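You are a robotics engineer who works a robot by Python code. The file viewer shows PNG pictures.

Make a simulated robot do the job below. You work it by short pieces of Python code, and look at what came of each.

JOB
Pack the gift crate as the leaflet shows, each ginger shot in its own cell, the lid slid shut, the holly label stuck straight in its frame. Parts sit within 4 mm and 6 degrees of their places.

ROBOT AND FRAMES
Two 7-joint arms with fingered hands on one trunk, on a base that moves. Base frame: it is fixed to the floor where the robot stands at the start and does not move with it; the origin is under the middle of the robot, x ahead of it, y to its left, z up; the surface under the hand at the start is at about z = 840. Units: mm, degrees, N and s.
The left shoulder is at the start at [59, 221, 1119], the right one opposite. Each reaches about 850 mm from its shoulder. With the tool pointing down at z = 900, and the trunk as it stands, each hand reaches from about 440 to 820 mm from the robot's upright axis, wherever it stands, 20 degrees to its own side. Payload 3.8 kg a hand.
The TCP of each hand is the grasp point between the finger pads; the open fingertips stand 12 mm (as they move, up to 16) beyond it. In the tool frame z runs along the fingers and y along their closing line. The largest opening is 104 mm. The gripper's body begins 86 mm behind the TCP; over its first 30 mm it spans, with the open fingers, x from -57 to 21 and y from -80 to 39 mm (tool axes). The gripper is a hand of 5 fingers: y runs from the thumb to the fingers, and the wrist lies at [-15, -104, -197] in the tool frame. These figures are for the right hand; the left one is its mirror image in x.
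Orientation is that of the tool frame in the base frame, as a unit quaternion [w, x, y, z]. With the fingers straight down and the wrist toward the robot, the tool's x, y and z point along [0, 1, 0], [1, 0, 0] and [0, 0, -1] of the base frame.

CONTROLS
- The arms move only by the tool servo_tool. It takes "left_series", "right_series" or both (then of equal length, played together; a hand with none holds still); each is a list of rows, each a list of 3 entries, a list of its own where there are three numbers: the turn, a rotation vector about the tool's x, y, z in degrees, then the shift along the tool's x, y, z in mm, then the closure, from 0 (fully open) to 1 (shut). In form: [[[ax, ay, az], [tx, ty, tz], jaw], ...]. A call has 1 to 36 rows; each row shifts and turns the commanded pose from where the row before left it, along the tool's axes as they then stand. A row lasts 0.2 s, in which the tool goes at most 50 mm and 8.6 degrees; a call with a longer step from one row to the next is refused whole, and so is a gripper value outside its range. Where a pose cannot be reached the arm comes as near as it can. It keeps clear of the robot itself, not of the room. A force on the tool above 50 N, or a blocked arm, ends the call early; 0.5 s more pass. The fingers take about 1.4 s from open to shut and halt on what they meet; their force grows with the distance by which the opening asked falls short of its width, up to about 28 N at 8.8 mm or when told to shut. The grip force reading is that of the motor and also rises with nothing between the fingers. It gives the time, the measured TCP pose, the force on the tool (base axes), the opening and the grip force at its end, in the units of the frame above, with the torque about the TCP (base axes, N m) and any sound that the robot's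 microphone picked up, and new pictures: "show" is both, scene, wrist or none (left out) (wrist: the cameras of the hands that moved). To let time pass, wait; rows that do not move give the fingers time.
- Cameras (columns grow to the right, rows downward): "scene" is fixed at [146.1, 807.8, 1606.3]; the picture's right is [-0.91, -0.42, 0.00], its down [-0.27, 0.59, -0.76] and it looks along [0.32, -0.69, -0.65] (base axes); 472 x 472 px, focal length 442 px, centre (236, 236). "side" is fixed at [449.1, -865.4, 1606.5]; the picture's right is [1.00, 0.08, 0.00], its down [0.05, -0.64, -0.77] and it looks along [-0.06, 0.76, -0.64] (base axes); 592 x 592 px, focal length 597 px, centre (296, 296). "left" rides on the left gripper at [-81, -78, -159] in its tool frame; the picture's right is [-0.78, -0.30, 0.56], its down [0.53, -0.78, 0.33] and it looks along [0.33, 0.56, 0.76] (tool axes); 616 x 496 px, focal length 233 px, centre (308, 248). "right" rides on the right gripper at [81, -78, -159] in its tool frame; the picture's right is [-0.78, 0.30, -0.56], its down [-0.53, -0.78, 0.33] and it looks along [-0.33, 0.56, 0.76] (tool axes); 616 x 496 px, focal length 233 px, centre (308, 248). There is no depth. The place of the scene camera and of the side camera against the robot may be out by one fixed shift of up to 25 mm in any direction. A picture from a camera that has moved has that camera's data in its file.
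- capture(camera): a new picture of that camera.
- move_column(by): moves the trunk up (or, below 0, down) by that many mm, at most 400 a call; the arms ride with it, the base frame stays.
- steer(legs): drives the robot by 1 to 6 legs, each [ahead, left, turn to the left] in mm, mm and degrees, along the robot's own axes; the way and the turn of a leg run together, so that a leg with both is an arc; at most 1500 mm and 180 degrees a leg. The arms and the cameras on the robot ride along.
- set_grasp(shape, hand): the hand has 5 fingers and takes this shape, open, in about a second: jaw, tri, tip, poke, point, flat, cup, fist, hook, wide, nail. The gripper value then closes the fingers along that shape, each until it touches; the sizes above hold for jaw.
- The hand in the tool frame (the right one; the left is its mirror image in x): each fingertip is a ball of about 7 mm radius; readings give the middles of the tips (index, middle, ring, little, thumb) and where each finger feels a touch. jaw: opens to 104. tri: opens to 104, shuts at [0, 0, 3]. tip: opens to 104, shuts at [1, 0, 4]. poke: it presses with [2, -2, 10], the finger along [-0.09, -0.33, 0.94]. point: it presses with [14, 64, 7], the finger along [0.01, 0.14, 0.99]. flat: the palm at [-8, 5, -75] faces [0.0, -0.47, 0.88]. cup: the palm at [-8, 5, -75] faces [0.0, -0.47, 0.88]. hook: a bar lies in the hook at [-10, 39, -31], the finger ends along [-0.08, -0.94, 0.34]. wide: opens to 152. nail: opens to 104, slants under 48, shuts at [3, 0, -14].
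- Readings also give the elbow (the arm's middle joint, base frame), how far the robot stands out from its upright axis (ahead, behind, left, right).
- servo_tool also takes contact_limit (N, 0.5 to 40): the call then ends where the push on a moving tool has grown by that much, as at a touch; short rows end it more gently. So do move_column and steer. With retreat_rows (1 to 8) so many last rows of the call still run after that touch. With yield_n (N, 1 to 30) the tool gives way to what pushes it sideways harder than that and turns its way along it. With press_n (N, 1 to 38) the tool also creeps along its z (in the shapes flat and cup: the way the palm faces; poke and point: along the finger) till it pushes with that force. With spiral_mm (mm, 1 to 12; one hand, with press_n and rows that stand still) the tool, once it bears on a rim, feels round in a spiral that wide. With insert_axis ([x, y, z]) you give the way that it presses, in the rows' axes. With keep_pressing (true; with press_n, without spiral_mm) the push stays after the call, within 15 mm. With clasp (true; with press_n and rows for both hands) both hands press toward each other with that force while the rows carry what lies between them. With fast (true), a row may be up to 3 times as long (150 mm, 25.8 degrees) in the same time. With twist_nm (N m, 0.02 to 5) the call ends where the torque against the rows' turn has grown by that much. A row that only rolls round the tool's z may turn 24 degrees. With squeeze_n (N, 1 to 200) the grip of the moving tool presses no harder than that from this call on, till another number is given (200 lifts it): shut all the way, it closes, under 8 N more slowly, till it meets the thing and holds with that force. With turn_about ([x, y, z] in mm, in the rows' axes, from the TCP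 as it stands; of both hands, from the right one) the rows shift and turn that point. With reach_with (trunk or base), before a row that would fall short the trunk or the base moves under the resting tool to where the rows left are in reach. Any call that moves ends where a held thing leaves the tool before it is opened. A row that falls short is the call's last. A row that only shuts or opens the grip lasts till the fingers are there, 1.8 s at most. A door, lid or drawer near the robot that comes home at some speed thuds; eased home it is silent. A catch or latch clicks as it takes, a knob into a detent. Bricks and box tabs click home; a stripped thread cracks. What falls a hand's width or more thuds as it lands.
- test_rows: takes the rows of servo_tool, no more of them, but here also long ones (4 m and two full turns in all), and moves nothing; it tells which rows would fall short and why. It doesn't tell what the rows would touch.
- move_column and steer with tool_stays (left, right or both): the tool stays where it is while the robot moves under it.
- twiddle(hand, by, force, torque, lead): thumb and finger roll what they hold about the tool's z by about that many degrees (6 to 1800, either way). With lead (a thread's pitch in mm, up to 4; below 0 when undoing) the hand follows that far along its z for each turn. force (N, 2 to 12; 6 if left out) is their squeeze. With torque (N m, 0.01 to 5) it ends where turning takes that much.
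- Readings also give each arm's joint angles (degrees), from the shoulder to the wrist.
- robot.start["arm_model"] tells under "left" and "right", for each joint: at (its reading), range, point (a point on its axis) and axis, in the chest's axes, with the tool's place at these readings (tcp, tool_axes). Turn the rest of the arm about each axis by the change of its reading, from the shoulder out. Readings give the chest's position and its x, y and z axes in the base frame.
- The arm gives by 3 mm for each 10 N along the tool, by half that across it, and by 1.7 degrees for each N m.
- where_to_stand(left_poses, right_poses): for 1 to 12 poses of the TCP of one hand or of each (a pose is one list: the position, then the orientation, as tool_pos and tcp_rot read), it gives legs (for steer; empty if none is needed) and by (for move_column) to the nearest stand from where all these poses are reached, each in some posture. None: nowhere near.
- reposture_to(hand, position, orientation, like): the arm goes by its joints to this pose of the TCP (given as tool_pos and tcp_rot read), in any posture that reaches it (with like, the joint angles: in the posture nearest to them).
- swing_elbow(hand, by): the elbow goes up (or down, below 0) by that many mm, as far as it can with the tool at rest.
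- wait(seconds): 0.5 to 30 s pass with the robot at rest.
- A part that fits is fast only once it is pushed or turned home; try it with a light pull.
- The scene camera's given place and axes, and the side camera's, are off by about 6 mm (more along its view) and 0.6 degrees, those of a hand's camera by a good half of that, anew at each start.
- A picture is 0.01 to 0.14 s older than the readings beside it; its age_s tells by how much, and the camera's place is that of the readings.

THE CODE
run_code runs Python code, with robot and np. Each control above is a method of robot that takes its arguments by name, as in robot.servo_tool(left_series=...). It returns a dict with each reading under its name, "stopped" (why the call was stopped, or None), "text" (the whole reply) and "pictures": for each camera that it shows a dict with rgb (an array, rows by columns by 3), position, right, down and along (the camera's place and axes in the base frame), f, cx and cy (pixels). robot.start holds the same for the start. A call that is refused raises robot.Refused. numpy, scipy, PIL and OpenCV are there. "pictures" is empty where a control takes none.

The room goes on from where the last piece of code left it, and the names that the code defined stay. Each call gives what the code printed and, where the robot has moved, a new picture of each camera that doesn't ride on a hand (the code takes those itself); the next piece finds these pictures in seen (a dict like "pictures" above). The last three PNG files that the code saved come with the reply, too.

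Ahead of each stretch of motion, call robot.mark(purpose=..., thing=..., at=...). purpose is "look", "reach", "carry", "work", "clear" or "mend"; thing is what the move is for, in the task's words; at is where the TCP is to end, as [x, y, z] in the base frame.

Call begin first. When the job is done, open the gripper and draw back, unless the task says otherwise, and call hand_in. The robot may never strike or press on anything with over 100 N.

Request:
begin()

```text
The code runs in /workdir/runs/start0.
time_s: 0.0
left_tool_pos: [595.6, 4.0, 1192.3]
left_tcp_rot: [-0.001, 0.707, 0.707, -0.001]
left_wrist_force: [-1.2, 0.0, 0.1]
left_moment: [-0.01, 0.01, -0.01]
left_width: 104.0
left_grasp_force: 0.1
left_shape: jaw
left_fingertips: [[-5.7, 57.7, 2.9], [11.5, 58.8, 3.2], [27.8, 60.3, -0.4], [43.4, 57.1, -19.4], [0.3, -59.0, 2.0]]
left_joint angles: [102.6, 0.1, -39.0, 67.6, 34.2, -112.2, 38.9]
left_elbow: [347.5, 205.2, 1155.2]
right_tool_pos: [401.5, -441.6, 1210.8]
right_tcp_rot: [-0.001, 0.707, 0.707, -0.001]
right_wrist_force: [1.0, 0.2, -0.3]
right_moment: [-0.01, -0.02, 0.03]
right_width: 103.6
right_grasp_force: 0.1
right_shape: jaw
right_fingertips: [[5.6, 58.0, 2.9], [-11.2, 58.8, 4.2], [-27.1, 59.4, 0.9], [-43.0, 57.4, -19.1], [0.2, -58.3, 1.9]]
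right_joint angles: [39.5, 102.6, 12.8, 100.9, 103.3, -92.7, 13.5]
right_elbow: [50.6, -505.0, 1194.8]
trunk travel left (down, up): [-200.0, 256.0]
robot x, y, heading: [3.4, 0.8, -0.0]
stands out: [673.0, 316.0, 305.0, 570.0]
chest position: [20.7, 0.2, 1125.9]
chest axes: [[0.9851, 0.0, -0.1722], [0.0, 1.0, 0.0001], [0.1722, -0.0001, 0.9851]]
at 0 s; pictures: scene, side
```

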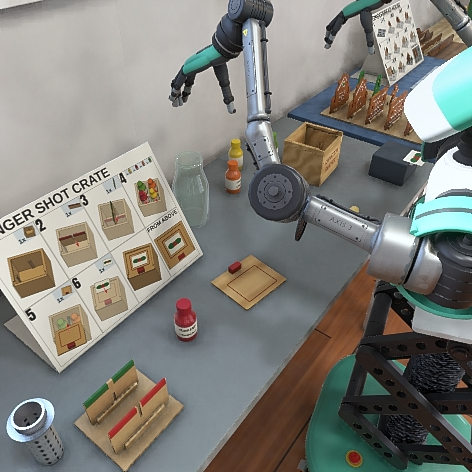

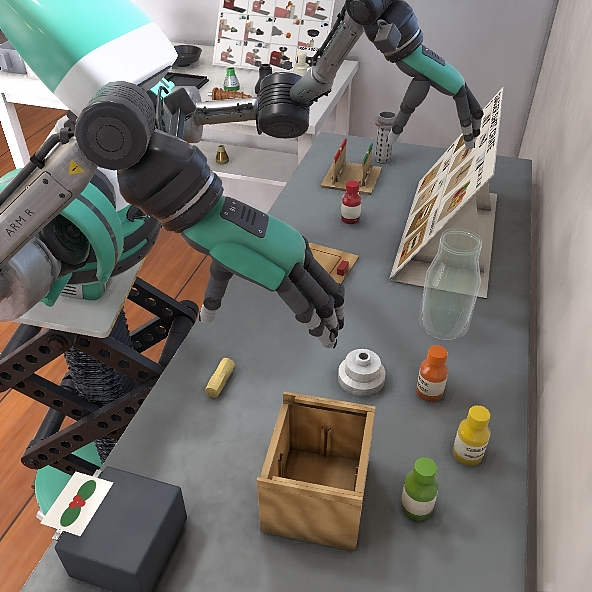

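```python
import numpy as np, cv2
from PIL import Image
print(robot.start.keys())
P={}
for c in ['scene','side','left','right']:
    r=robot.capture(camera=c)
    p=r['pictures'][c]; P[c]=p
    print(c,{k:v for k,v in p.items() if k!='rgb'})
def up(p,box,s,fn):
    im=Image.fromarray(np.asarray(p['rgb']).astype(np.uint8))
    if box: im=im.crop(box)
    im=im.resize((int(im.width*s),int(im.height*s)),Image.LANCZOS); im.save(fn)
up(P['scene'],(0,130,220,380),5,'a.png')
up(P['left'],None,2,'b.png')
up(P['right'],None,2,'c.png')
print(robot.start['arm_model'])
```

```text
dict_keys(['stopped', 'text', 'time_s', 'left_tool_pos', 'left_tcp_rot', 'left_wrist_force', 'left_moment', 'left_width', 'left_grasp_force', 'left_shape', 'left_fingertips', 'left_joint angles', 'left_elbow', 'right_tool_pos', 'right_tcp_rot', 'right_wrist_force', 'right_moment', 'right_width', 'right_grasp_force', 'right_shape', 'right_fingertips', 'right_joint angles', 'right_elbow', 'trunk travel left (down, up)', 'robot x, y, heading', 'stands out', 'chest position', 'chest axes', 'pictures', 'arm_model'])
scene {'position': array([ 146.1,  807.8, 1606.3]), 'right': array([-0.9058, -0.4238,  0.    ]), 'down': array([-0.2747,  0.5871, -0.7615]), 'along': array([ 0.3227, -0.6898, -0.6481]), 'f': 441.6, 'cx': 236.0, 'cy': 236.0, 'age_s': 0.052}
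side {'position': array([ 449.1, -865.4, 1606.5]), 'right': array([0.9968, 0.08  , 0.    ]), 'down': array([ 0.0515, -0.6411, -0.7657]), 'along': array([-0.0613,  0.7633, -0.6432]), 'f': 596.8, 'cx': 296.0, 'cy': 296.0, 'age_s': 0.036}
left {'position': array([ 519.6,  -76.9, 1351.5]), 'right': array([-0.296 , -0.7756, -0.5575]), 'down': array([-0.7774,  0.5348, -0.3312]), 'along': array([ 0.5551,  0.3354, -0.7612]), 'f': 233.4, 'cx': 308.0, 'cy': 248.0, 'age_s': 0.039}
right {'position': array([ 321.5, -360.9, 1368.2]), 'right': array([ 0.2959, -0.7767,  0.5561]), 'down': array([-0.7774, -0.5341, -0.3324]), 'along': array([ 0.5551, -0.334 , -0.7617]), 'f': 233.4, 'cx': 308.0, 'cy': 248.0, 'age_s': 0.034}
{'left': {'at': [102.55, 0.12, -38.99, 67.63, 34.2, -112.25, 38.91], 'range': [[-66.0, 170.0], [-23.0, 147.0], [-147.0, 147.0], [2.0, 144.0], [-164.0, 164.0], [-115.0, 115.0], [-172.0, 172.0]], 'point': [[39.7, 152.2, 0.2], [39.7, 221.2, 0.2], [125.2, 221.4, 19.3], [319.7, 203.2, 86.2], [371.0, 149.4, 165.9], [419.2, 19.8, 340.9], [459.4, 19.8, 303.3]], 'axis': [[0.0, -1.0, 0.0001], [-0.2176, 0.0001, 0.976], [-0.976, -0.0021, -0.2176], [0.1384, -0.7773, -0.6137], [-0.2162, 0.581, -0.7847], [-0.4288, -0.7785, -0.4583], [-0.73, -0.0003, 0.6835]], 'slides': [False, False, False, False, False, False, False], 'tcp': [556.0, 4.8, 164.6], 'tool_axes': [[-0.0007, 1.0, -0.0003], [0.9852, 0.0007, 0.1717], [0.1717, -0.0002, -0.9852]]}, 'right': {'at': [39.47, 102.58, 12.84, 100.93, 103.26, -92.67, 13.46], 'range': [[-66.0, 170.0], [-23.0, 147.0], [-147.0, 147.0], [2.0, 144.0], [-164.0, 164.0], [-115.0, 115.0], [-172.0, 172.0]], 'point': [[39.7, -151.9, 0.2], [39.7, -221.0, 0.2], [27.5, -306.5, 15.0], [17.4, -504.5, 72.7], [82.9, -508.2, 159.8], [223.4, -456.3, 325.0], [263.5, -456.3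, 287.5]], 'axis': [[0.0, -1.0, 0.0001], [-0.7718, -0.0001, -0.6358], [-0.1385, -0.976, 0.1683], [-0.7765, 0.2125, 0.5931], [0.6298, 0.2327, 0.7411], [0.1591, -0.9725, 0.1701], [0.7302, -0.0001, -0.6833]], 'slides': [False, False, False, False, False, False, False], 'tcp': [360.2, -441.3, 148.7], 'tool_axes': [[0.0, 1.0, -0.0001], [0.9851, 0.0001, 0.172], [0.172, -0.0001, -0.9851]]}}
at 0 s; pictures: a.png, b.png, c.png
```

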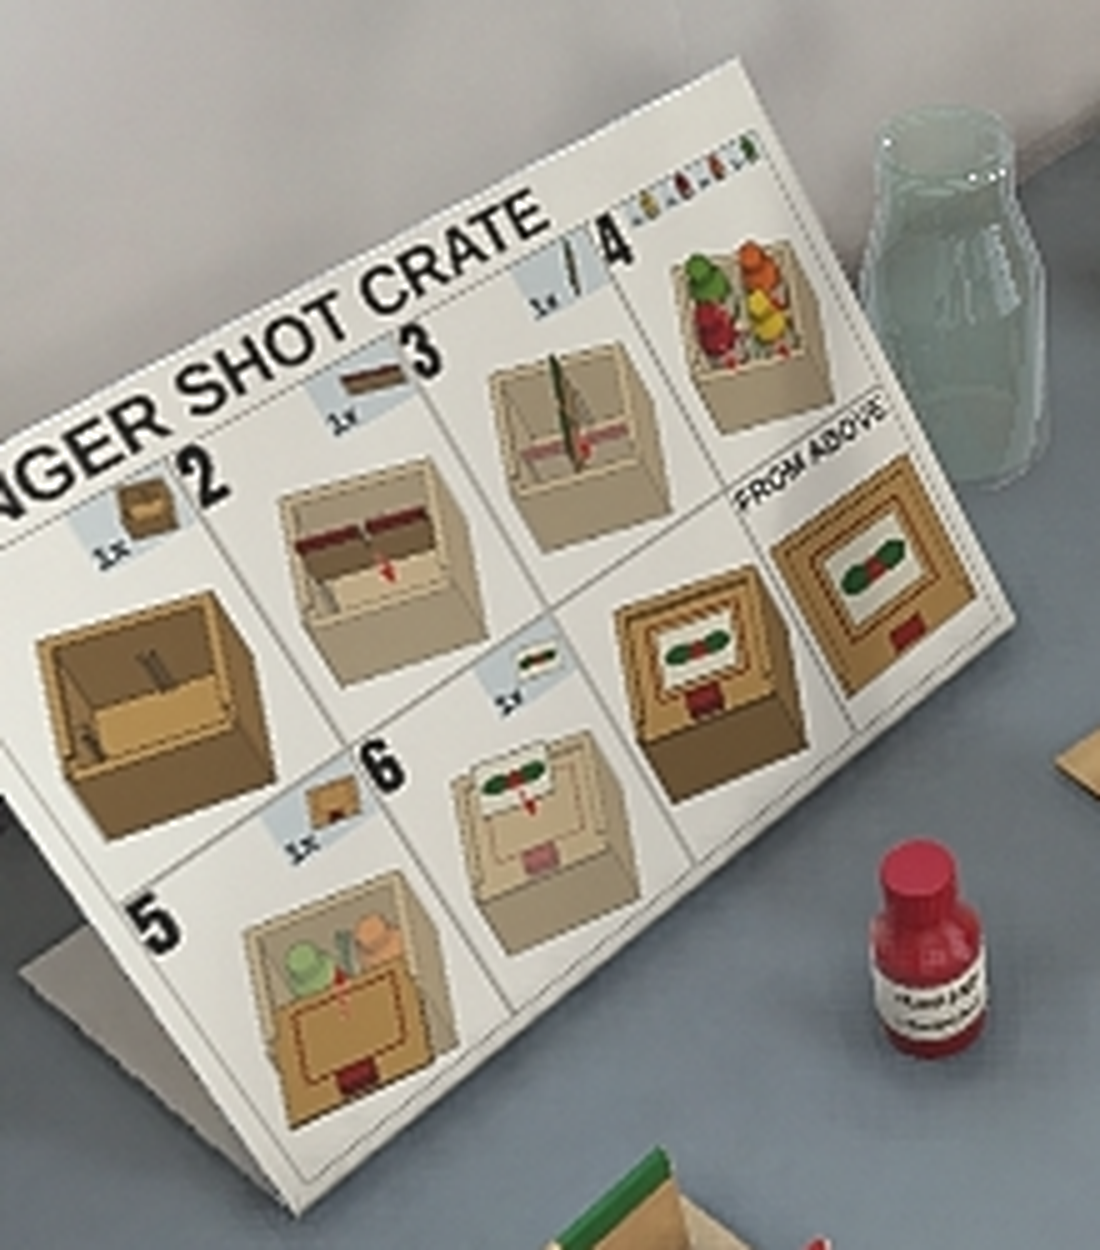

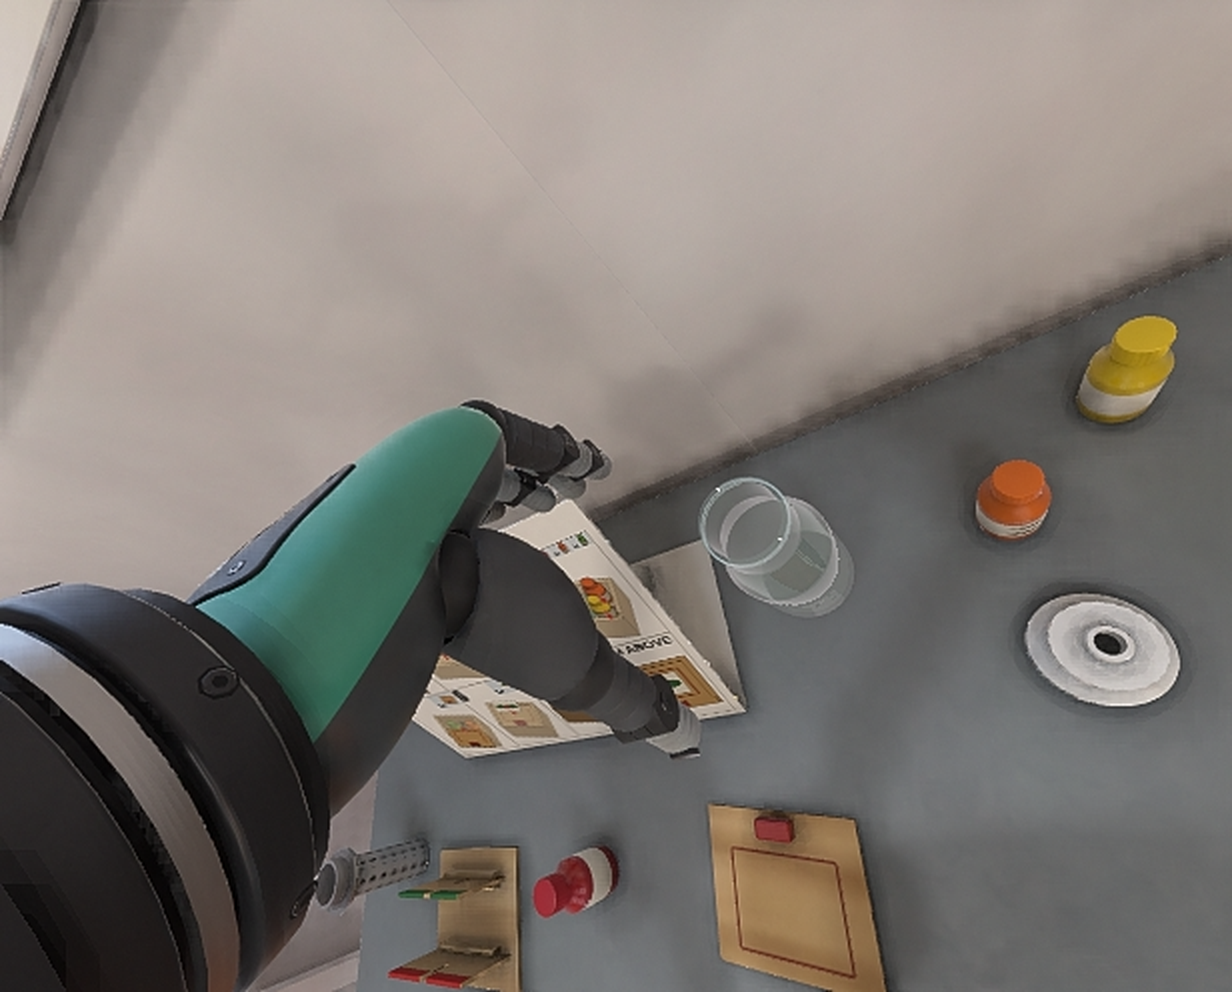

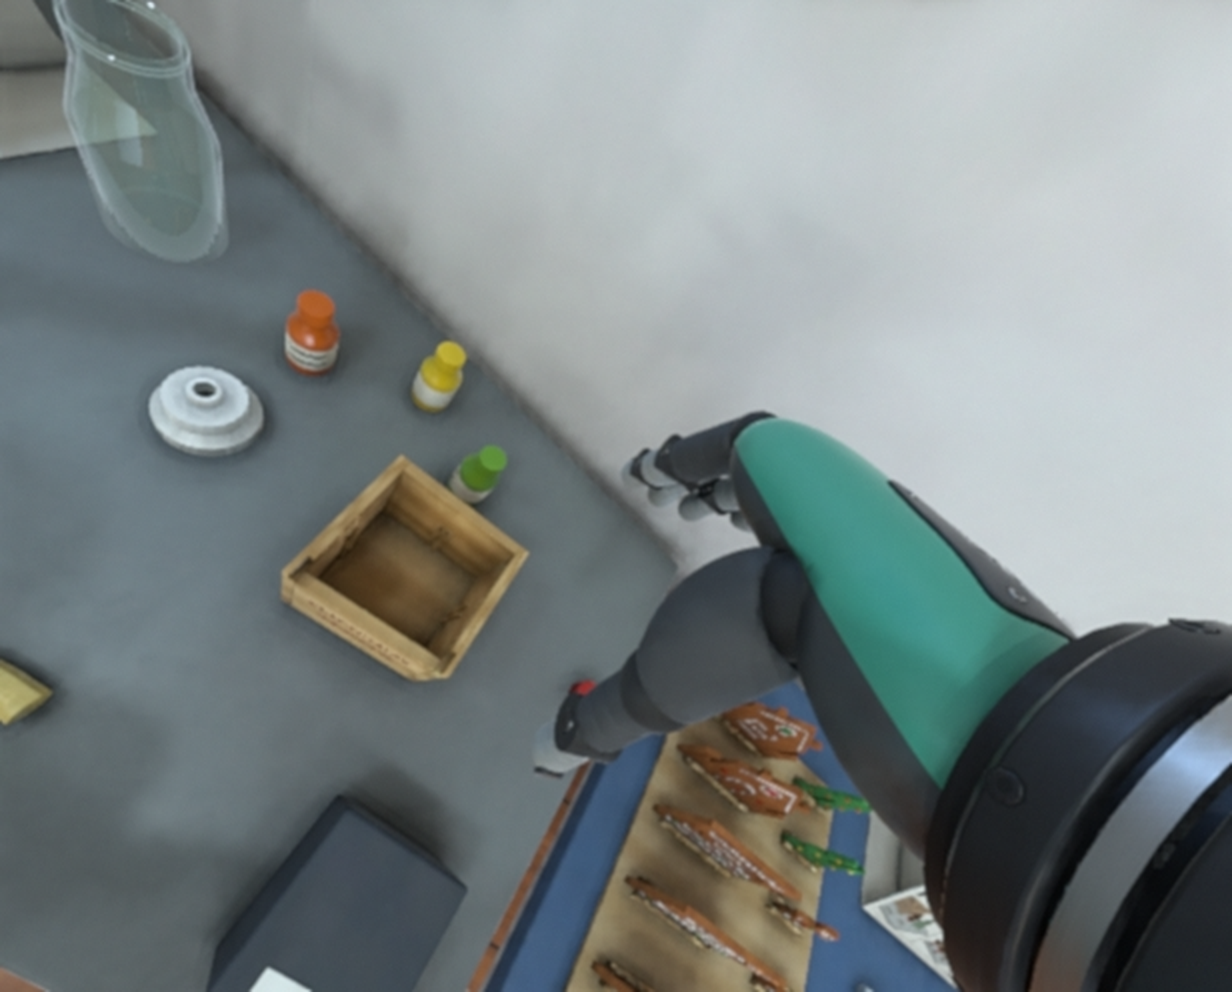

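```python
def cap(c,n=1):
    ps=[robot.capture(camera=c)['pictures'][c] for i in range(n)]
    p=dict(ps[-1]); p['rgb']=np.mean([np.asarray(q['rgb']).astype(float) for q in ps],0)
    return p
P0={c:cap(c,6) for c in ['scene','side','left','right']}
def up(p,box,s,fn,grid=0,gamma=1):
    a=np.clip(np.asarray(p['rgb']).astype(float),0,255)
    if gamma!=1: a=255*(a/255)**gamma
    im=Image.fromarray(a.astype(np.uint8))
    if box is None: box=(0,0,im.width,im.height)
    im=im.crop(box)
    im=im.resize((int(im.width*s),int(im.height*s)),Image.BICUBIC)
    if grid:
        from PIL import ImageDraw
        d=ImageDraw.Draw(im)
        for x in range((box[0]//grid+1)*grid,box[2],grid):
            X=(x-box[0])*s; d.line([(X,0),(X,10)],fill=(255,255,0)); d.text((X+2,10),str(x),fill=(255,255,0))
            for y in range((box[1]//grid+1)*grid,box[3],grid):
                Y=(y-box[1])*s; d.line([(X-2,Y),(X+2,Y)],fill=(0,255,255)); d.line([(X,Y-2),(X,Y+2)],fill=(0,255,255))
        for y in range((box[1]//grid+1)*grid,box[3],grid):
            Y=(y-box[1])*s; d.line([(0,Y),(10,Y)],fill=(255,255,0)); d.text((12,Y-5),str(y),fill=(255,255,0))
    im.save(fn); return im
up(P0['side'],(230,330,510,570),4.5,'a.png',20)
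up(P0['scene'],(60,340,200,472),8,'b.png',10)
up(P0['scene'],(90,145,210,300),8,'c.png')
```

```text
at 0 s; pictures: a.png, b.png, c.png
```

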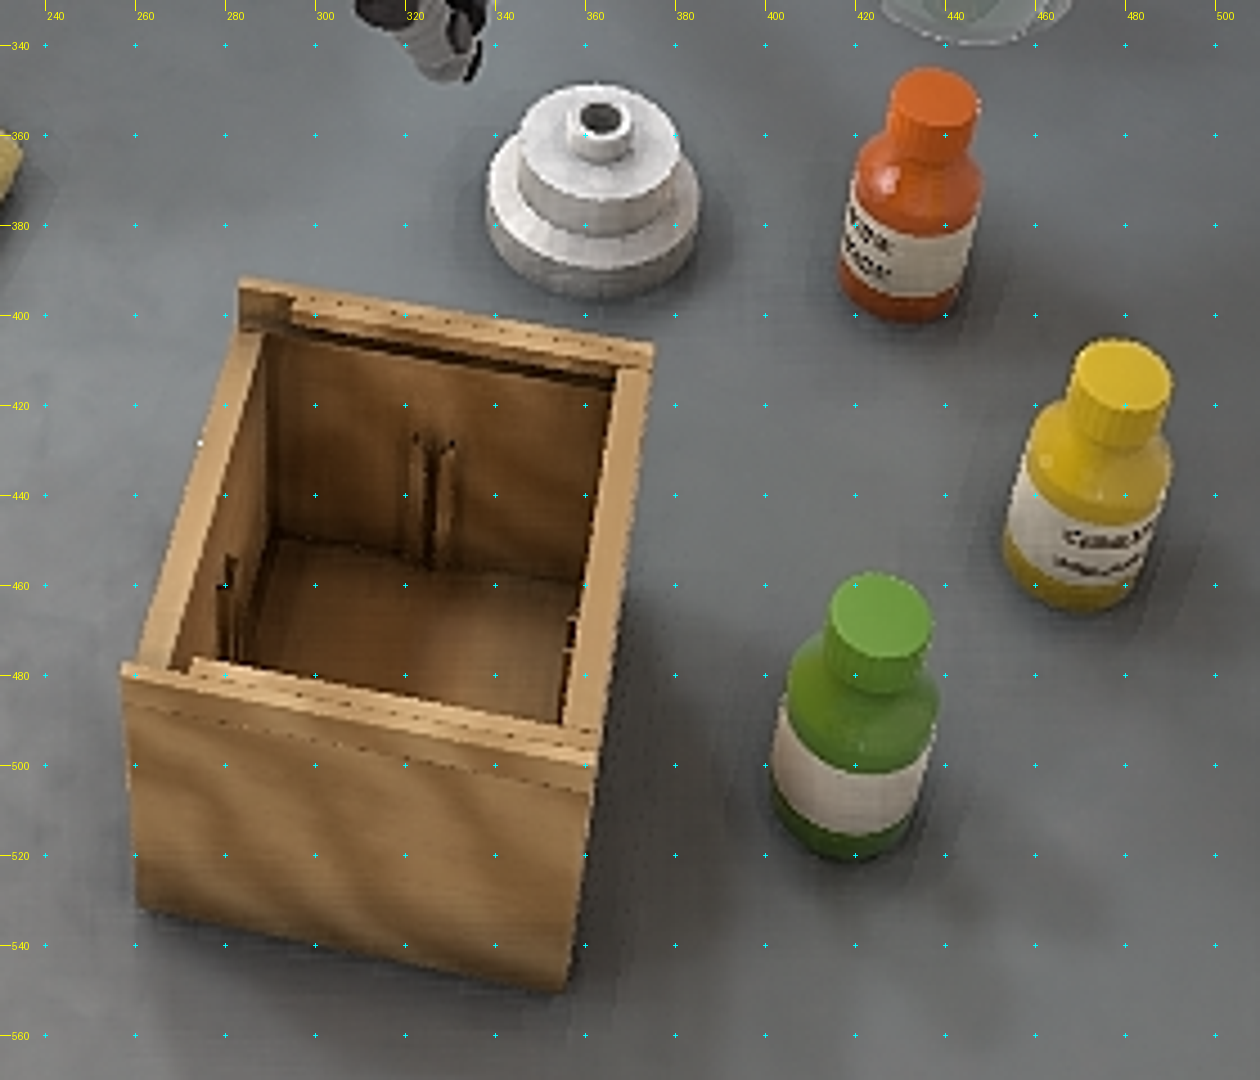

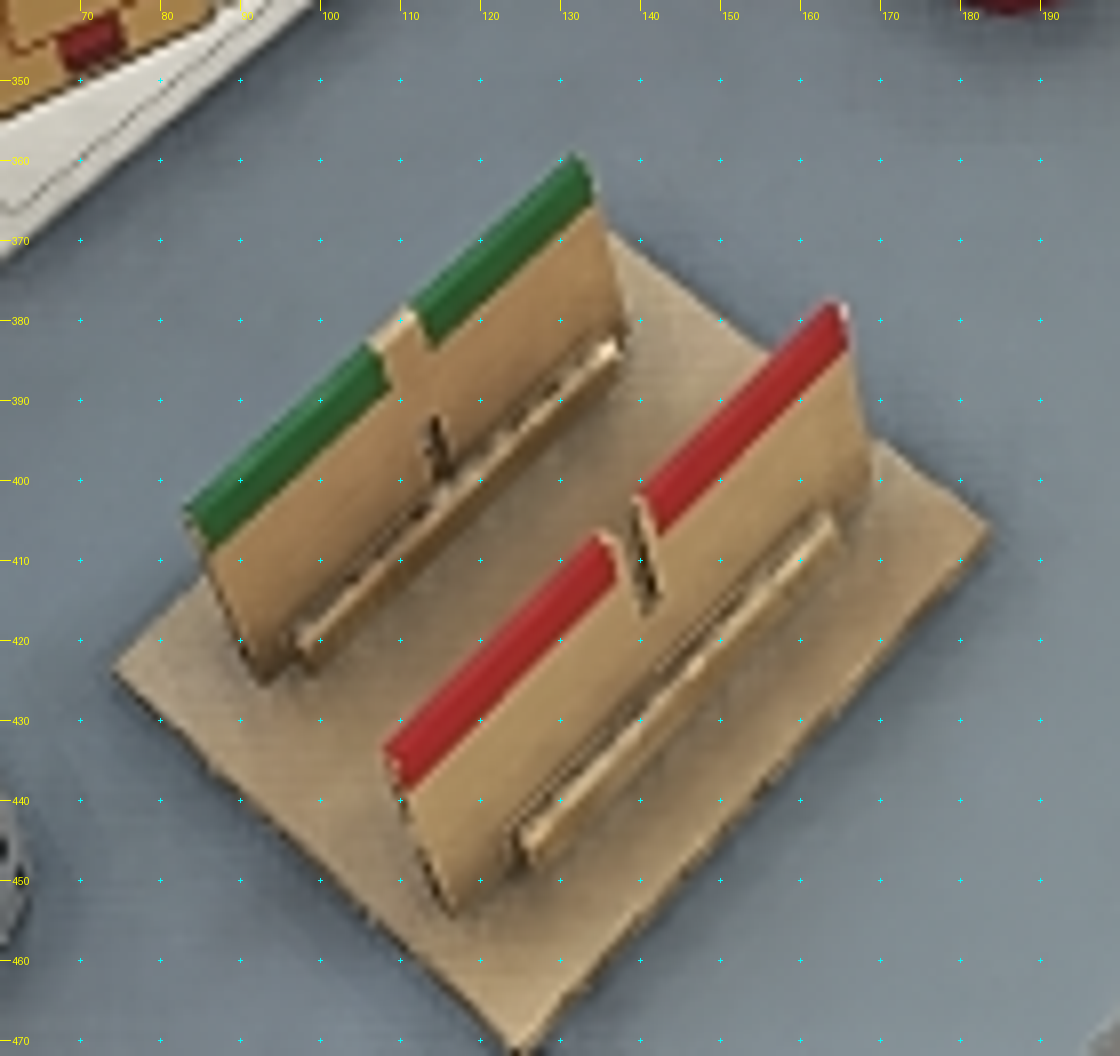

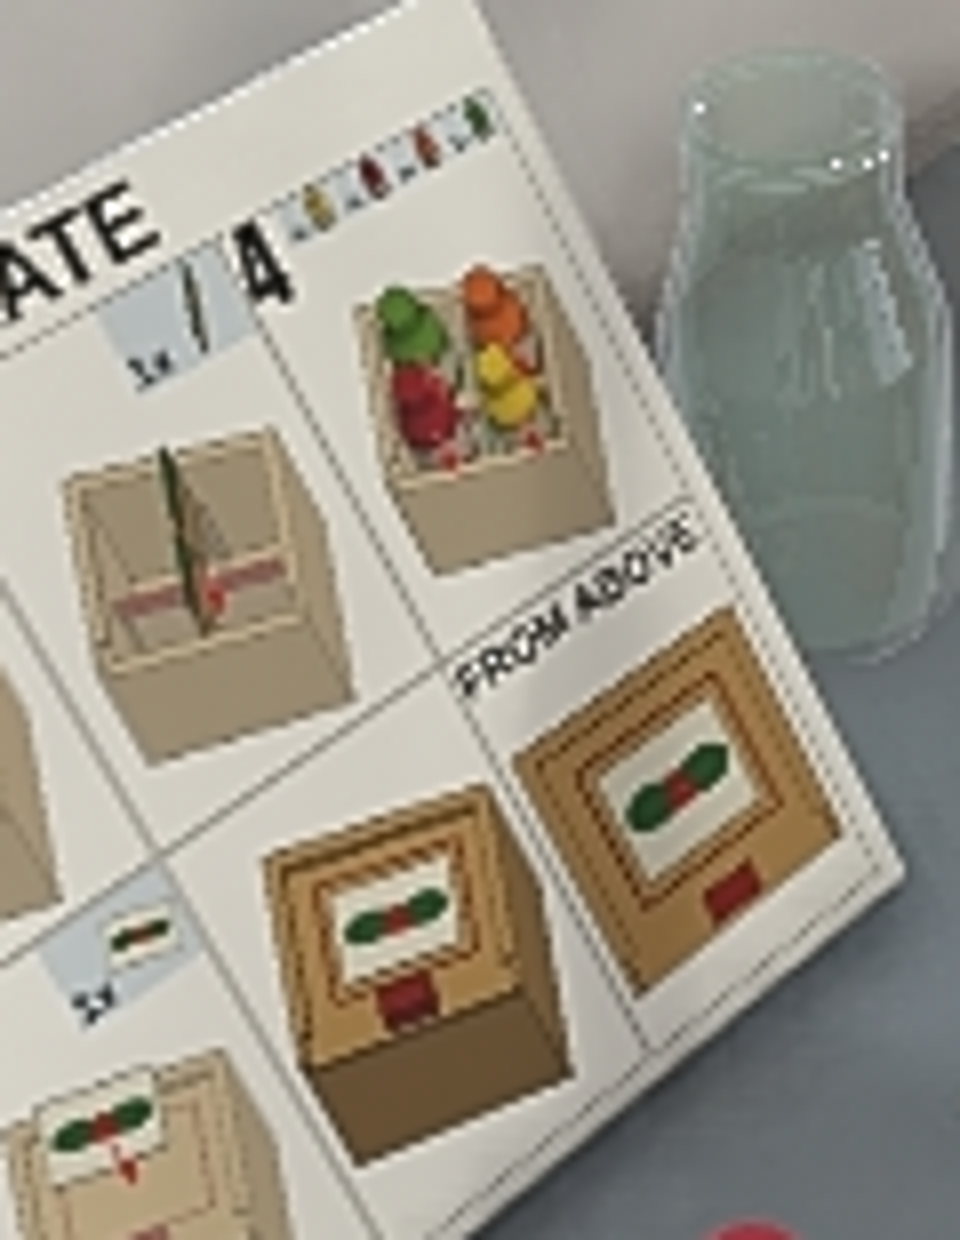

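```python
up(P0['side'],(20,450,200,592),7,'a.png',10)
up(P0['left'],(150,380,470,496),4.5,'b.png',10)
up(P0['right'],(120,200,290,360),7,'c.png',10)
```

```text
at 0 s; pictures: a.png, b.png, c.png
```

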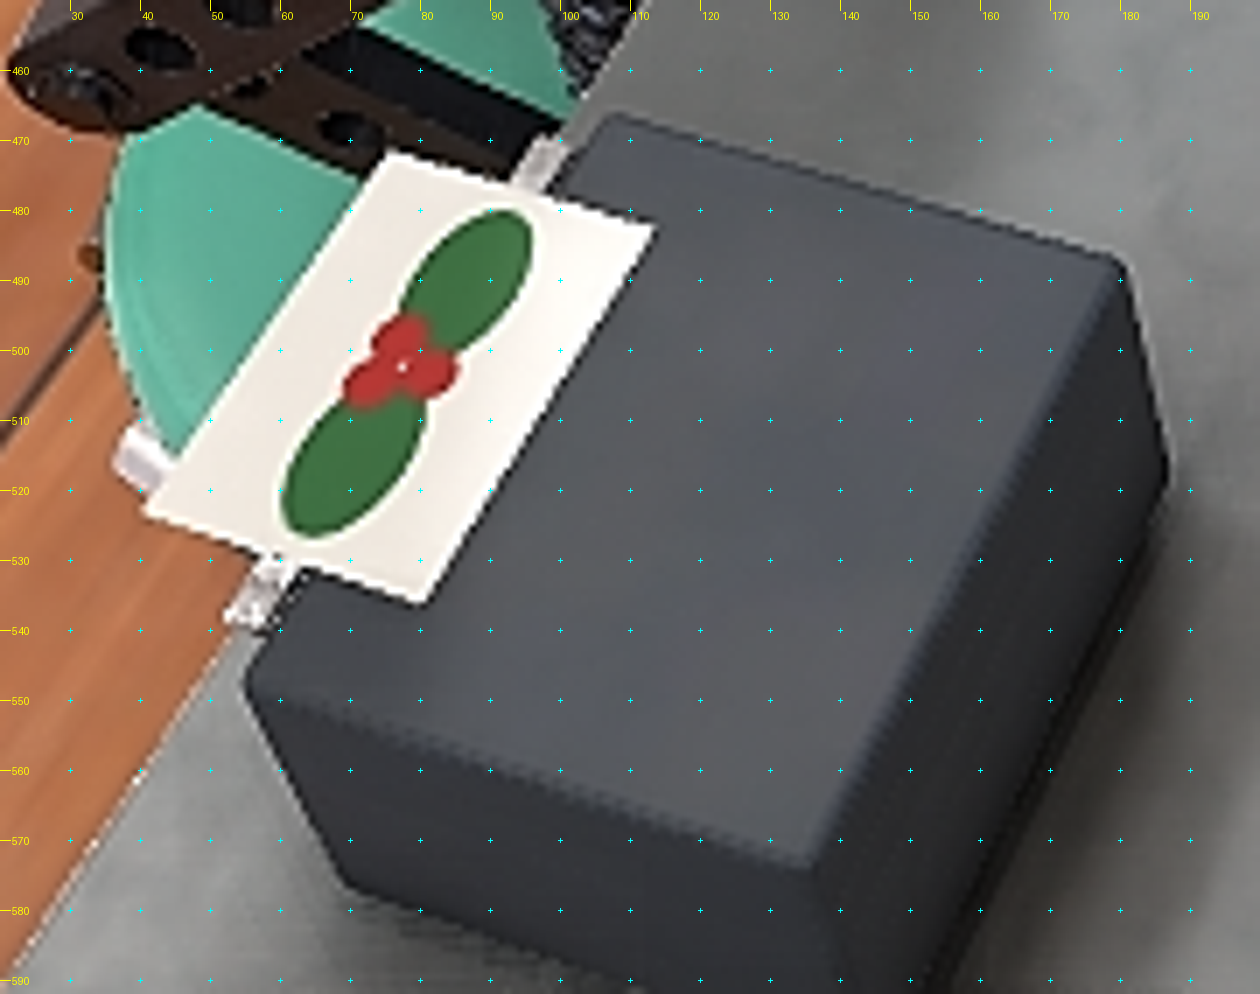

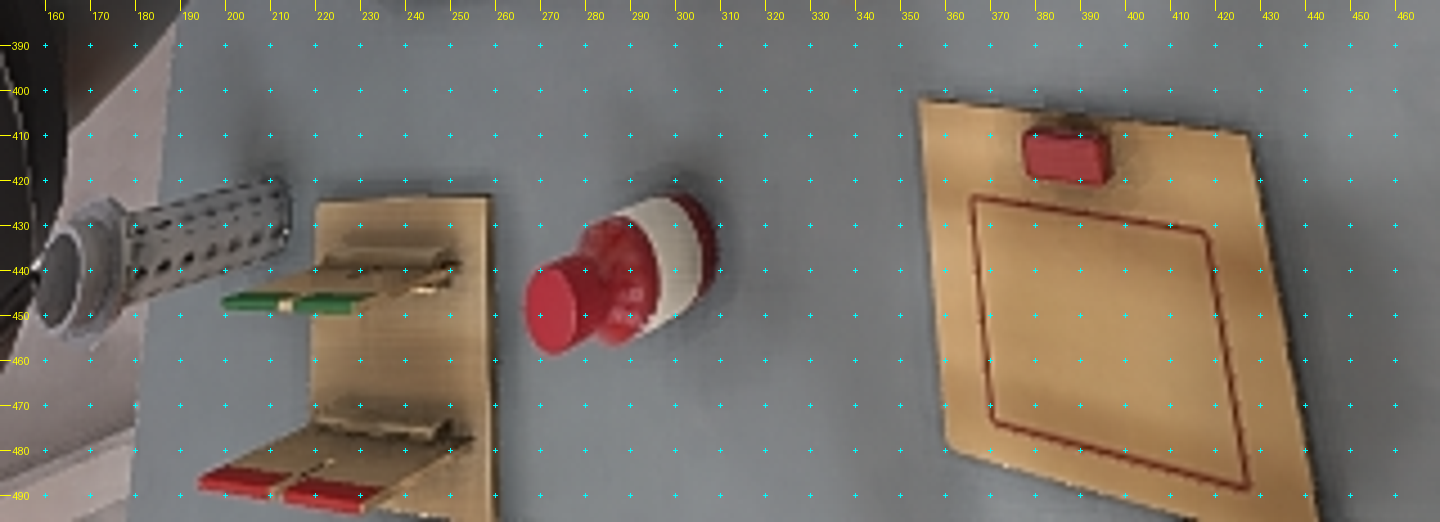

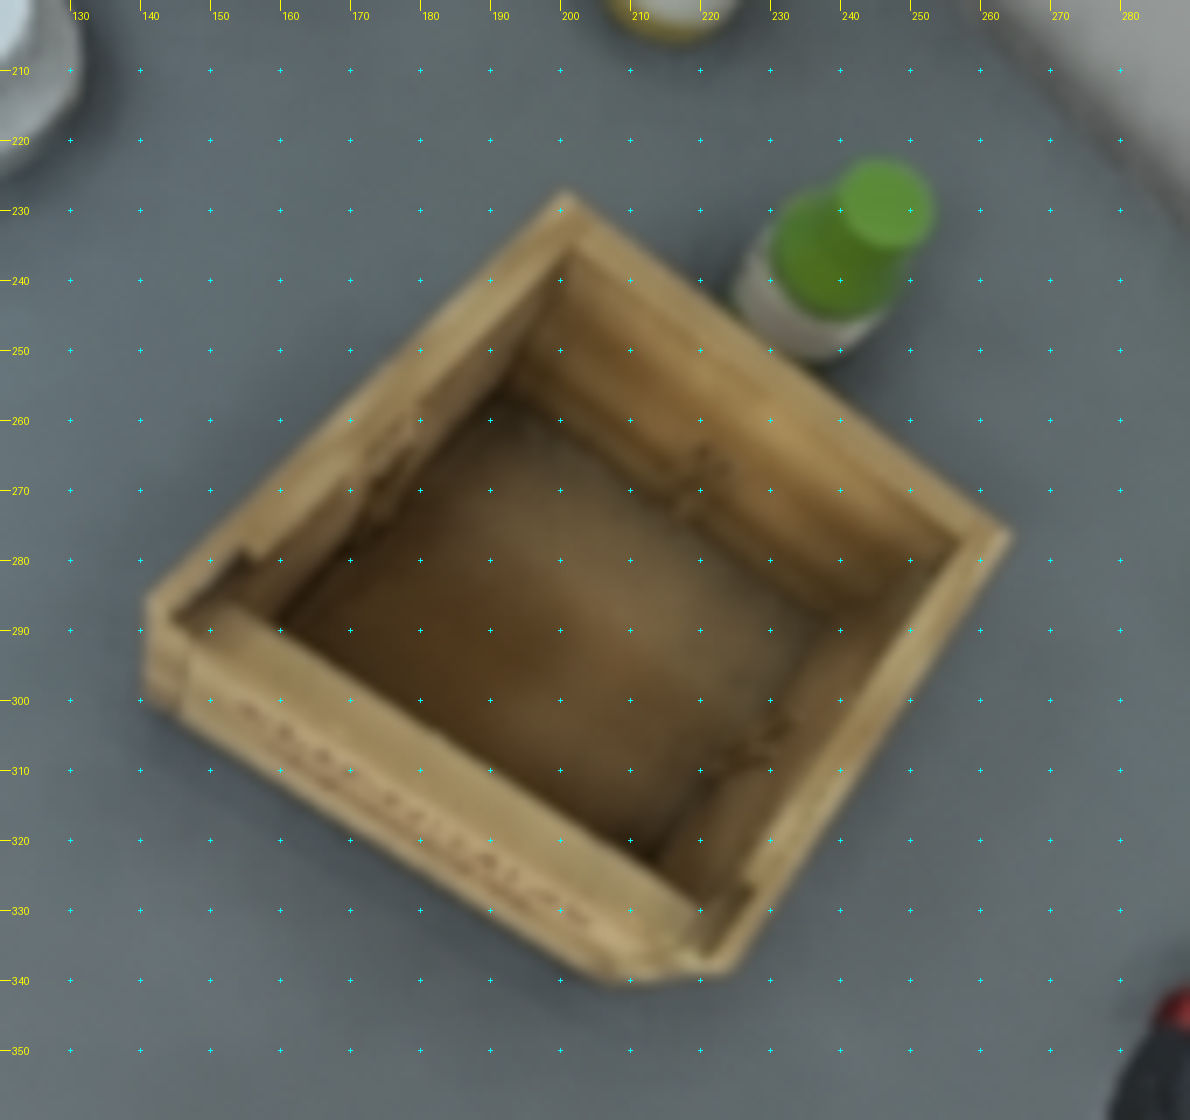

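```python
up(P0['scene'],(270,105,440,230),7,'a.png',10)
up(P0['scene'],(160,240,300,350),8,'b.png',10)
up(P0['side'],(290,100,410,300),6,'c.png',10)
```

```text
at 0 s; pictures: a.png, b.png, c.png
```

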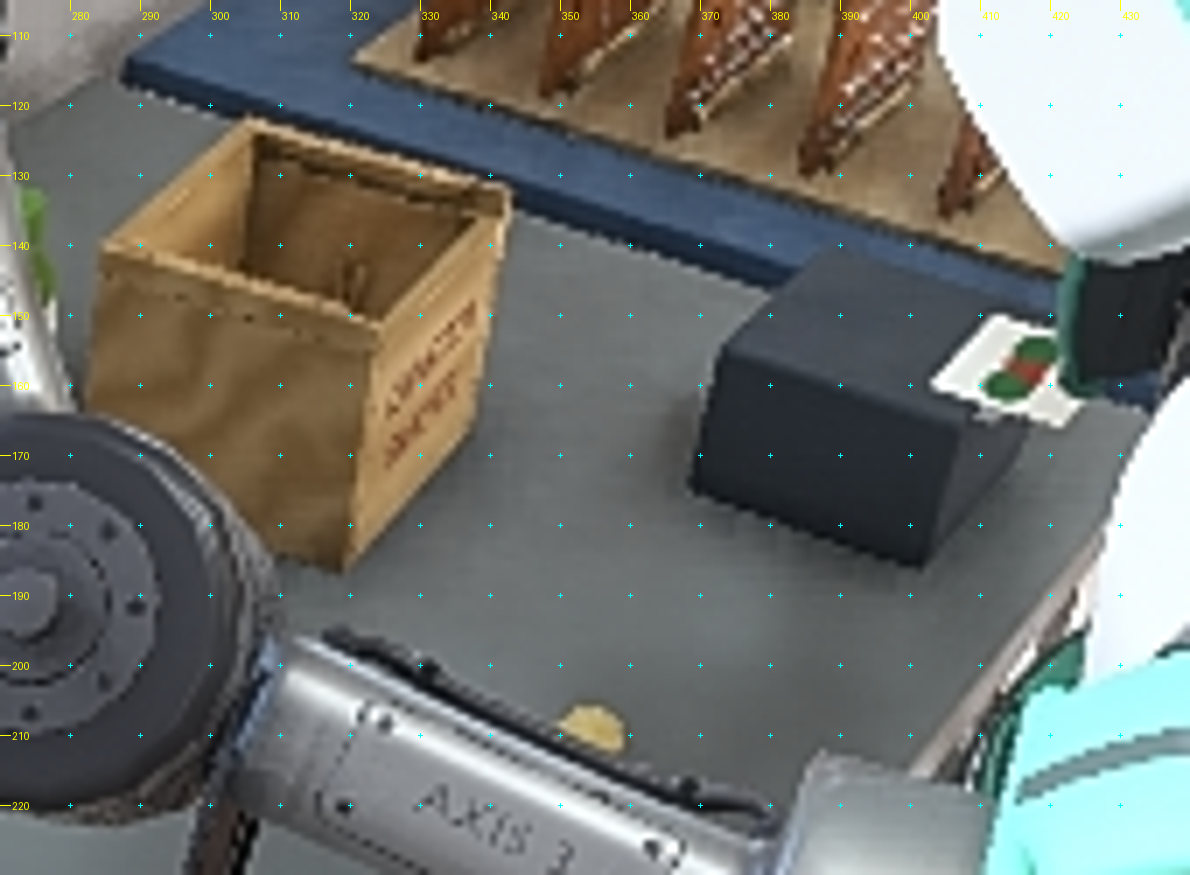

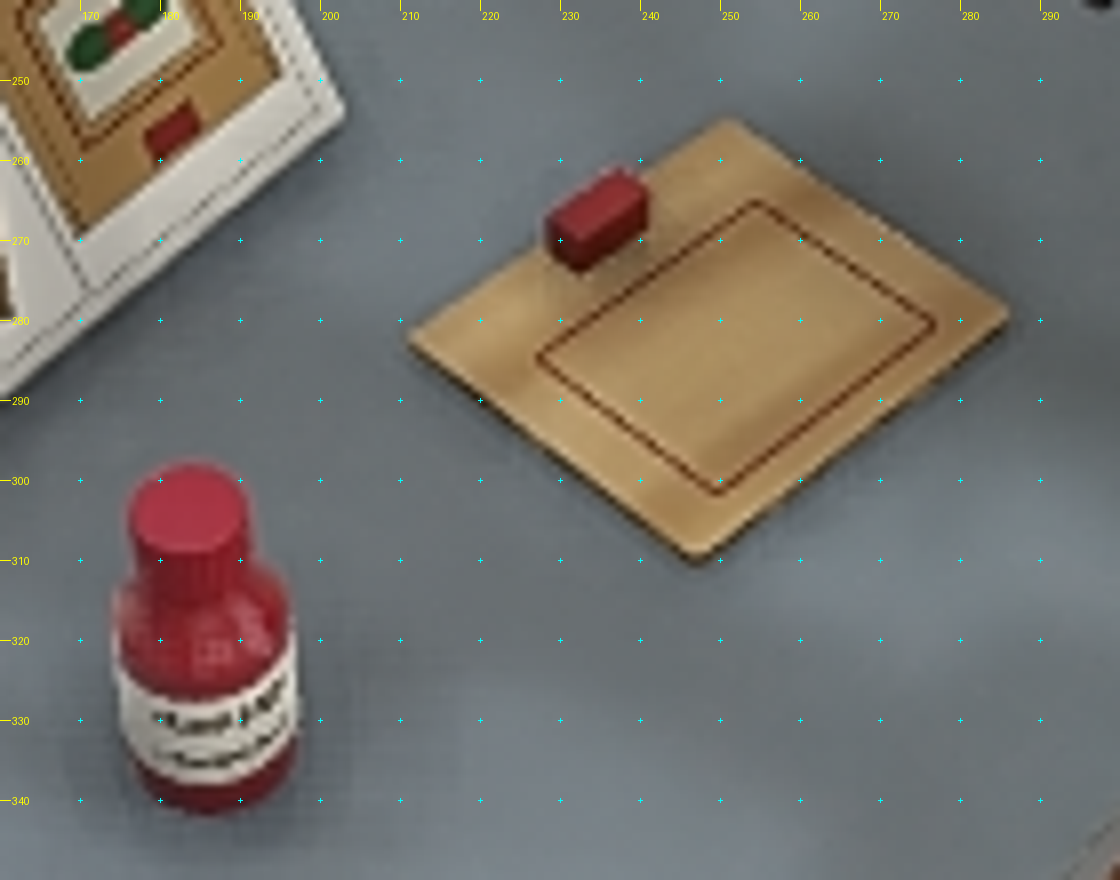

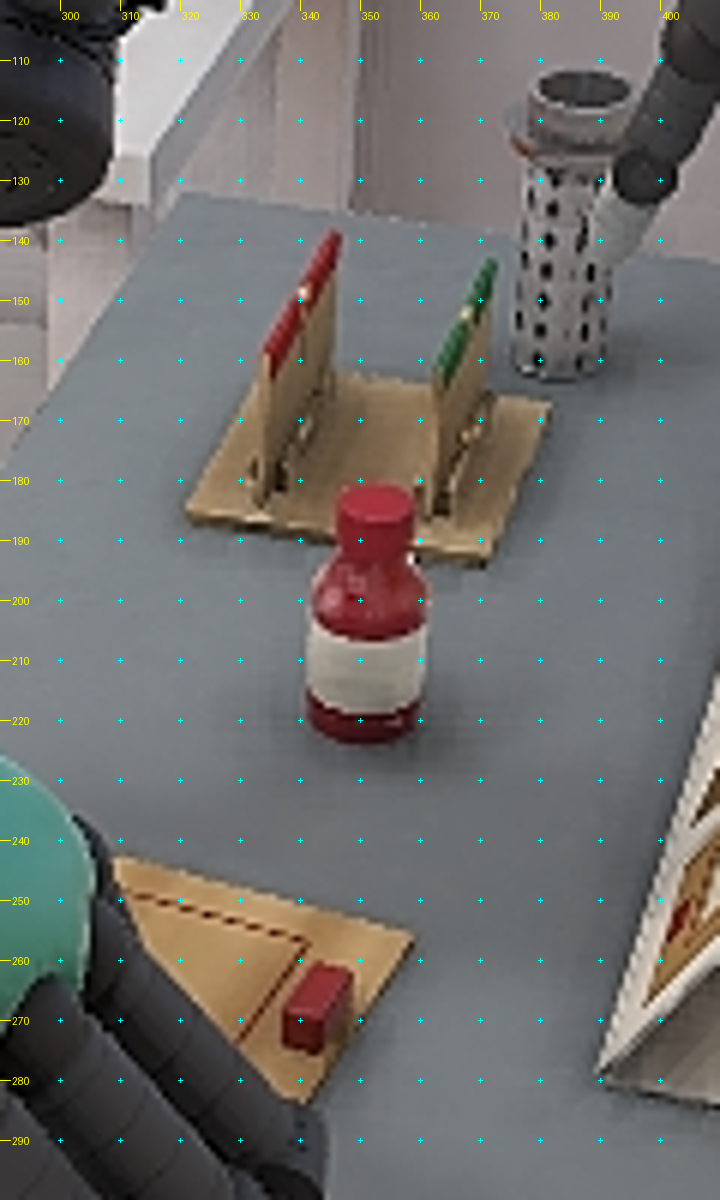

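```python
from scipy.spatial.transform import Rotation as Rot
from scipy.optimize import least_squares
np.set_printoptions(precision=1,suppress=True,linewidth=150)
def camR(p): 
    M=np.array([p['right'],p['down'],p['along']]).T
    U,S,Vt=np.linalg.svd(M); return U@Vt
def proj(p,X):
    X=np.asarray(X,float); d=(X-p['position'])@camR(p)
    return np.stack([p['cx']+p['f']*d[...,0]/d[...,2],p['cy']+p['f']*d[...,1]/d[...,2]],-1)
def ray(p,uv):
    d=camR(p)@np.array([(uv[0]-p['cx'])/p['f'],(uv[1]-p['cy'])/p['f'],1]); return d/np.linalg.norm(d)
def onz(p,uv,z):
    d=ray(p,uv); return p['position']+d*(z-p['position'][2])/d[2]
def tri(obs):
    A=np.zeros((3,3));b=np.zeros(3)
    for p,uv in obs:
        d=ray(p,uv);M=np.eye(3)-np.outer(d,d);A+=M;b+=M@p['position']
    return np.linalg.solve(A,b)
def adj(p,dp,dr):
    q=dict(p);R=camR(p)@Rot.from_rotvec(np.radians(dr)).as_matrix()
    q['position']=np.array(p['position'])+dp;q['right'],q['down'],q['along']=R.T;return q
obs={
'lA':dict(scene=(211,282.3),left=(354,402),side=(358.8,255.8)),
'lB':dict(scene=(251,254.8),left=(427.3,409.7),side=(340,284)),
'lD':dict(scene=(247,309.5),left=(360.2,479),side=(308.5,242.5)),
'fA':dict(scene=(227,284.6),left=(366,423.6),side=(341.3,256.7)),
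'fB':dict(scene=(254.4,265),left=(418.2,431.5)),
'fC':dict(scene=(277,280.5),left=(427.5,488.6)),
'fD':dict(scene=(249.6,301.7),left=(370.7,473.7)),
'knob':dict(scene=(234.6,265.7),left=(386.8,415.3),side=(343,265.3)),
'cFL':dict(side=(283.2,391.8),right=(140.5,285),scene=(323.5,151.8)),
'cBL':dict(side=(375.3,406.2),right=(200.7,227),scene=(284.5,140)),
'cBR':dict(side=(362.5,499.5),right=(265,276.3),scene=(305.5,121.7)),
'cFR':dict(side=(257,478.8),right=(224,339),scene=(343,131.8)),
'red':dict(scene=(183.6,303.7),side=(352.5,183.7),left=(272.2,449.7)),
'orange':dict(side=(437.5,353),left=(509,240),right=(158,152)),
'yellow':dict(side=(479.2,413),left=(573,167),right=(225.5,177)),
'green':dict(side=(425.8,466.5),right=(246.7,229)),
'hole':dict(side=(363.3,356.2),left=(553.5,321.3),right=(102,194.7)),
'rdA':dict(scene=(108.8,433.8),side=(346,138.5),left=(194.3,487)),
'rdB':dict(scene=(164.7,377.8),side=(334.7,158.7),left=(230.3,492)),
'gdA':dict(scene=(83.7,403.9),side=(372,143.2),left=(199.3,447)),
'gdB':dict(scene=(132.3,359.3),side=(363.3,161.3),left=(228,448.3)),
'labA':dict(scene=(402.8,159.7),side=(113.6,482.4)),
'labB':dict(scene=(412,149.7),side=(80.5,536.3)),
'labC':dict(scene=(421.5,166),side=(75.5,471.5)),
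}
names=list(obs);cams=['scene','side','left','right']
X0=np.array([tri([(P0[c],uv) for c,uv in obs[n].items()]) for n in names])
def unpack(x):
    sh=x[24:27]
    C={c:adj(P0[c],x[6*i:6*i+3]+(sh if i<2 else 0),x[6*i+3:6*i+6]) for i,c in enumerate(cams)}
    return C,x[27:].reshape(-1,3)
def res(x):
    C,X=unpack(x);r=[]
    for n,Xn in zip(names,X):
        for c,uv in obs[n].items(): r+=list((proj(C[c],Xn)-uv)/0.5)
    for i in range(4):
        r+=list(x[6*i:6*i+3]/(5 if i<2 else 2.2));r+=list(x[6*i+3:6*i+6]/(.4 if i<2 else .25))
    r+=list(x[24:27]/14)
    ix=lambda ns:[names.index(n) for n in ns]
    for g in (['lA','lB','lD','fA','fB','fC','fD'],['cFL','cBL','cBR','cFR'],['red','orange','yellow','green'],['rdA','rdB','gdA','gdB']):
        z=X[ix(g),2]; r+=list((z-z.mean())/0.3)
    return np.array(r)
s=least_squares(res,np.r_[np.zeros(27),X0.ravel()],loss='soft_l1')
C0,X=unpack(s.x);print(s.x[:24].reshape(4,6).round(2),s.x[24:27])
W=dict(zip(names,X))
for n in names: print(n,W[n],{c:(proj(C0[c],W[n])-uv).round(1).tolist() for c,uv in obs[n].items()})
```

```text
[[ 0.4 -0.3 -1.5  0.   0.2  0.1]
 [ 0.5 -0.1  0.6  0.1  0.  -0.2]
 [-1.2  1.2  0.4 -0.1 -0.   0.7]
 [ 1.  -1.1 -0.2  0.1  0.1  0. ]] [ 8.2 -3.  -6.8]
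lA [509.4 177.6 846.1] {'scene': [0.0, -0.3], 'left': [0.0, 0.2], 'side': [0.2, -0.3]}
lB [462.9  51.9 846.2] {'scene': [-0.4, -0.2], 'left': [-0.4, -0.0], 'side': [-4.5, 7.4]}
lD [399.6 218.2 846.1] {'scene': [-0.1, 0.0], 'left': [0.3, 0.2], 'side': [0.7, -0.2]}
fA [471.6 169.4 846.1] {'scene': [0.1, 0.1], 'left': [-0.1, -0.0], 'side': [0.0, 0.2]}
fB [439.3  82.4 846.1] {'scene': [0.1, 0.1], 'left': [-0.0, -0.1]}
fC [371.2 108.1 846.1] {'scene': [-0.1, 0.1], 'left': [0.1, -0.0]}
fD [403.3 194.9 846.1] {'scene': [0.0, -0.0], 'left': [-0.0, 0.0]}
knob [475.  118.3 861.6] {'scene': [0.4, -0.1], 'left': [-0.5, -0.2], 'side': [-0.2, 0.2]}
cFL [ 396.6 -316.4  963.6] {'side': [0.4, -1.0], 'right': [0.2, 0.4], 'scene': [0.6, -0.0]}
cBL [ 523.9 -333.2  963.7] {'side': [0.0, -0.1], 'right': [0.0, 0.3], 'scene': [-0.3, 0.1]}
cBR [ 505.8 -476.3  963.7] {'side': [-0.2, 0.1], 'right': [-0.1, -0.1], 'scene': [-0.4, -0.1]}
cFR [ 378.  -459.1  963.7] {'side': [-0.1, 0.2], 'right': [-0.1, -0.2], 'scene': [0.1, 0.1]}
red [488.2 327.2 935.4] {'scene': [0.3, 0.3], 'side': [-0.1, -0.1], 'left': [0.0, -0.3]}
orange [ 625.8 -192.3  935.3] {'side': [-0.1, -1.1], 'left': [0.1, -0.4], 'right': [-0.0, 0.1]}
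yellow [ 672.2 -310.   935.4] {'side': [-0.1, 0.2], 'left': [-0.1, 0.2], 'right': [0.2, -0.2]}
green [ 590.  -404.5  935.4] {'side': [-0.0, 0.1], 'right': [-0.1, -0.0]}
hole [ 514.5 -170.7  893.5] {'side': [0.6, 0.2], 'left': [0.1, 0.3], 'right': [-0.1, -0.2]}
rdA [469.7 593.8 919.4] {'scene': [-0.0, -0.1], 'side': [-0.1, -0.4], 'left': [-0.0, -0.0]}
rdB [444.  474.2 919.4] {'scene': [-0.7, -0.2], 'side': [-0.2, 0.3], 'left': [0.1, 0.3]}
gdA [537.5 570.7 919.4] {'scene': [0.1, -0.1], 'side': [0.1, -0.1], 'left': [-0.2, 0.0]}
gdB [514.4 467.4 919.5] {'scene': [0.0, 0.4], 'side': [-0.0, 0.1], 'left': [0.4, -0.2]}
labA [ 187.7 -450.3  918.1] {'scene': [-0.1, 0.0], 'side': [-0.0, -0.0]}
labB [ 171.1 -525.2  917.6] {'scene': [0.1, -0.0], 'side': [0.0, 0.0]}
labC [ 132.3 -438.1  917.4] {'scene': [-0.0, 0.0], 'side': [-0.0, -0.0]}
at 0 s; pictures: none, as the robot has not moved
```

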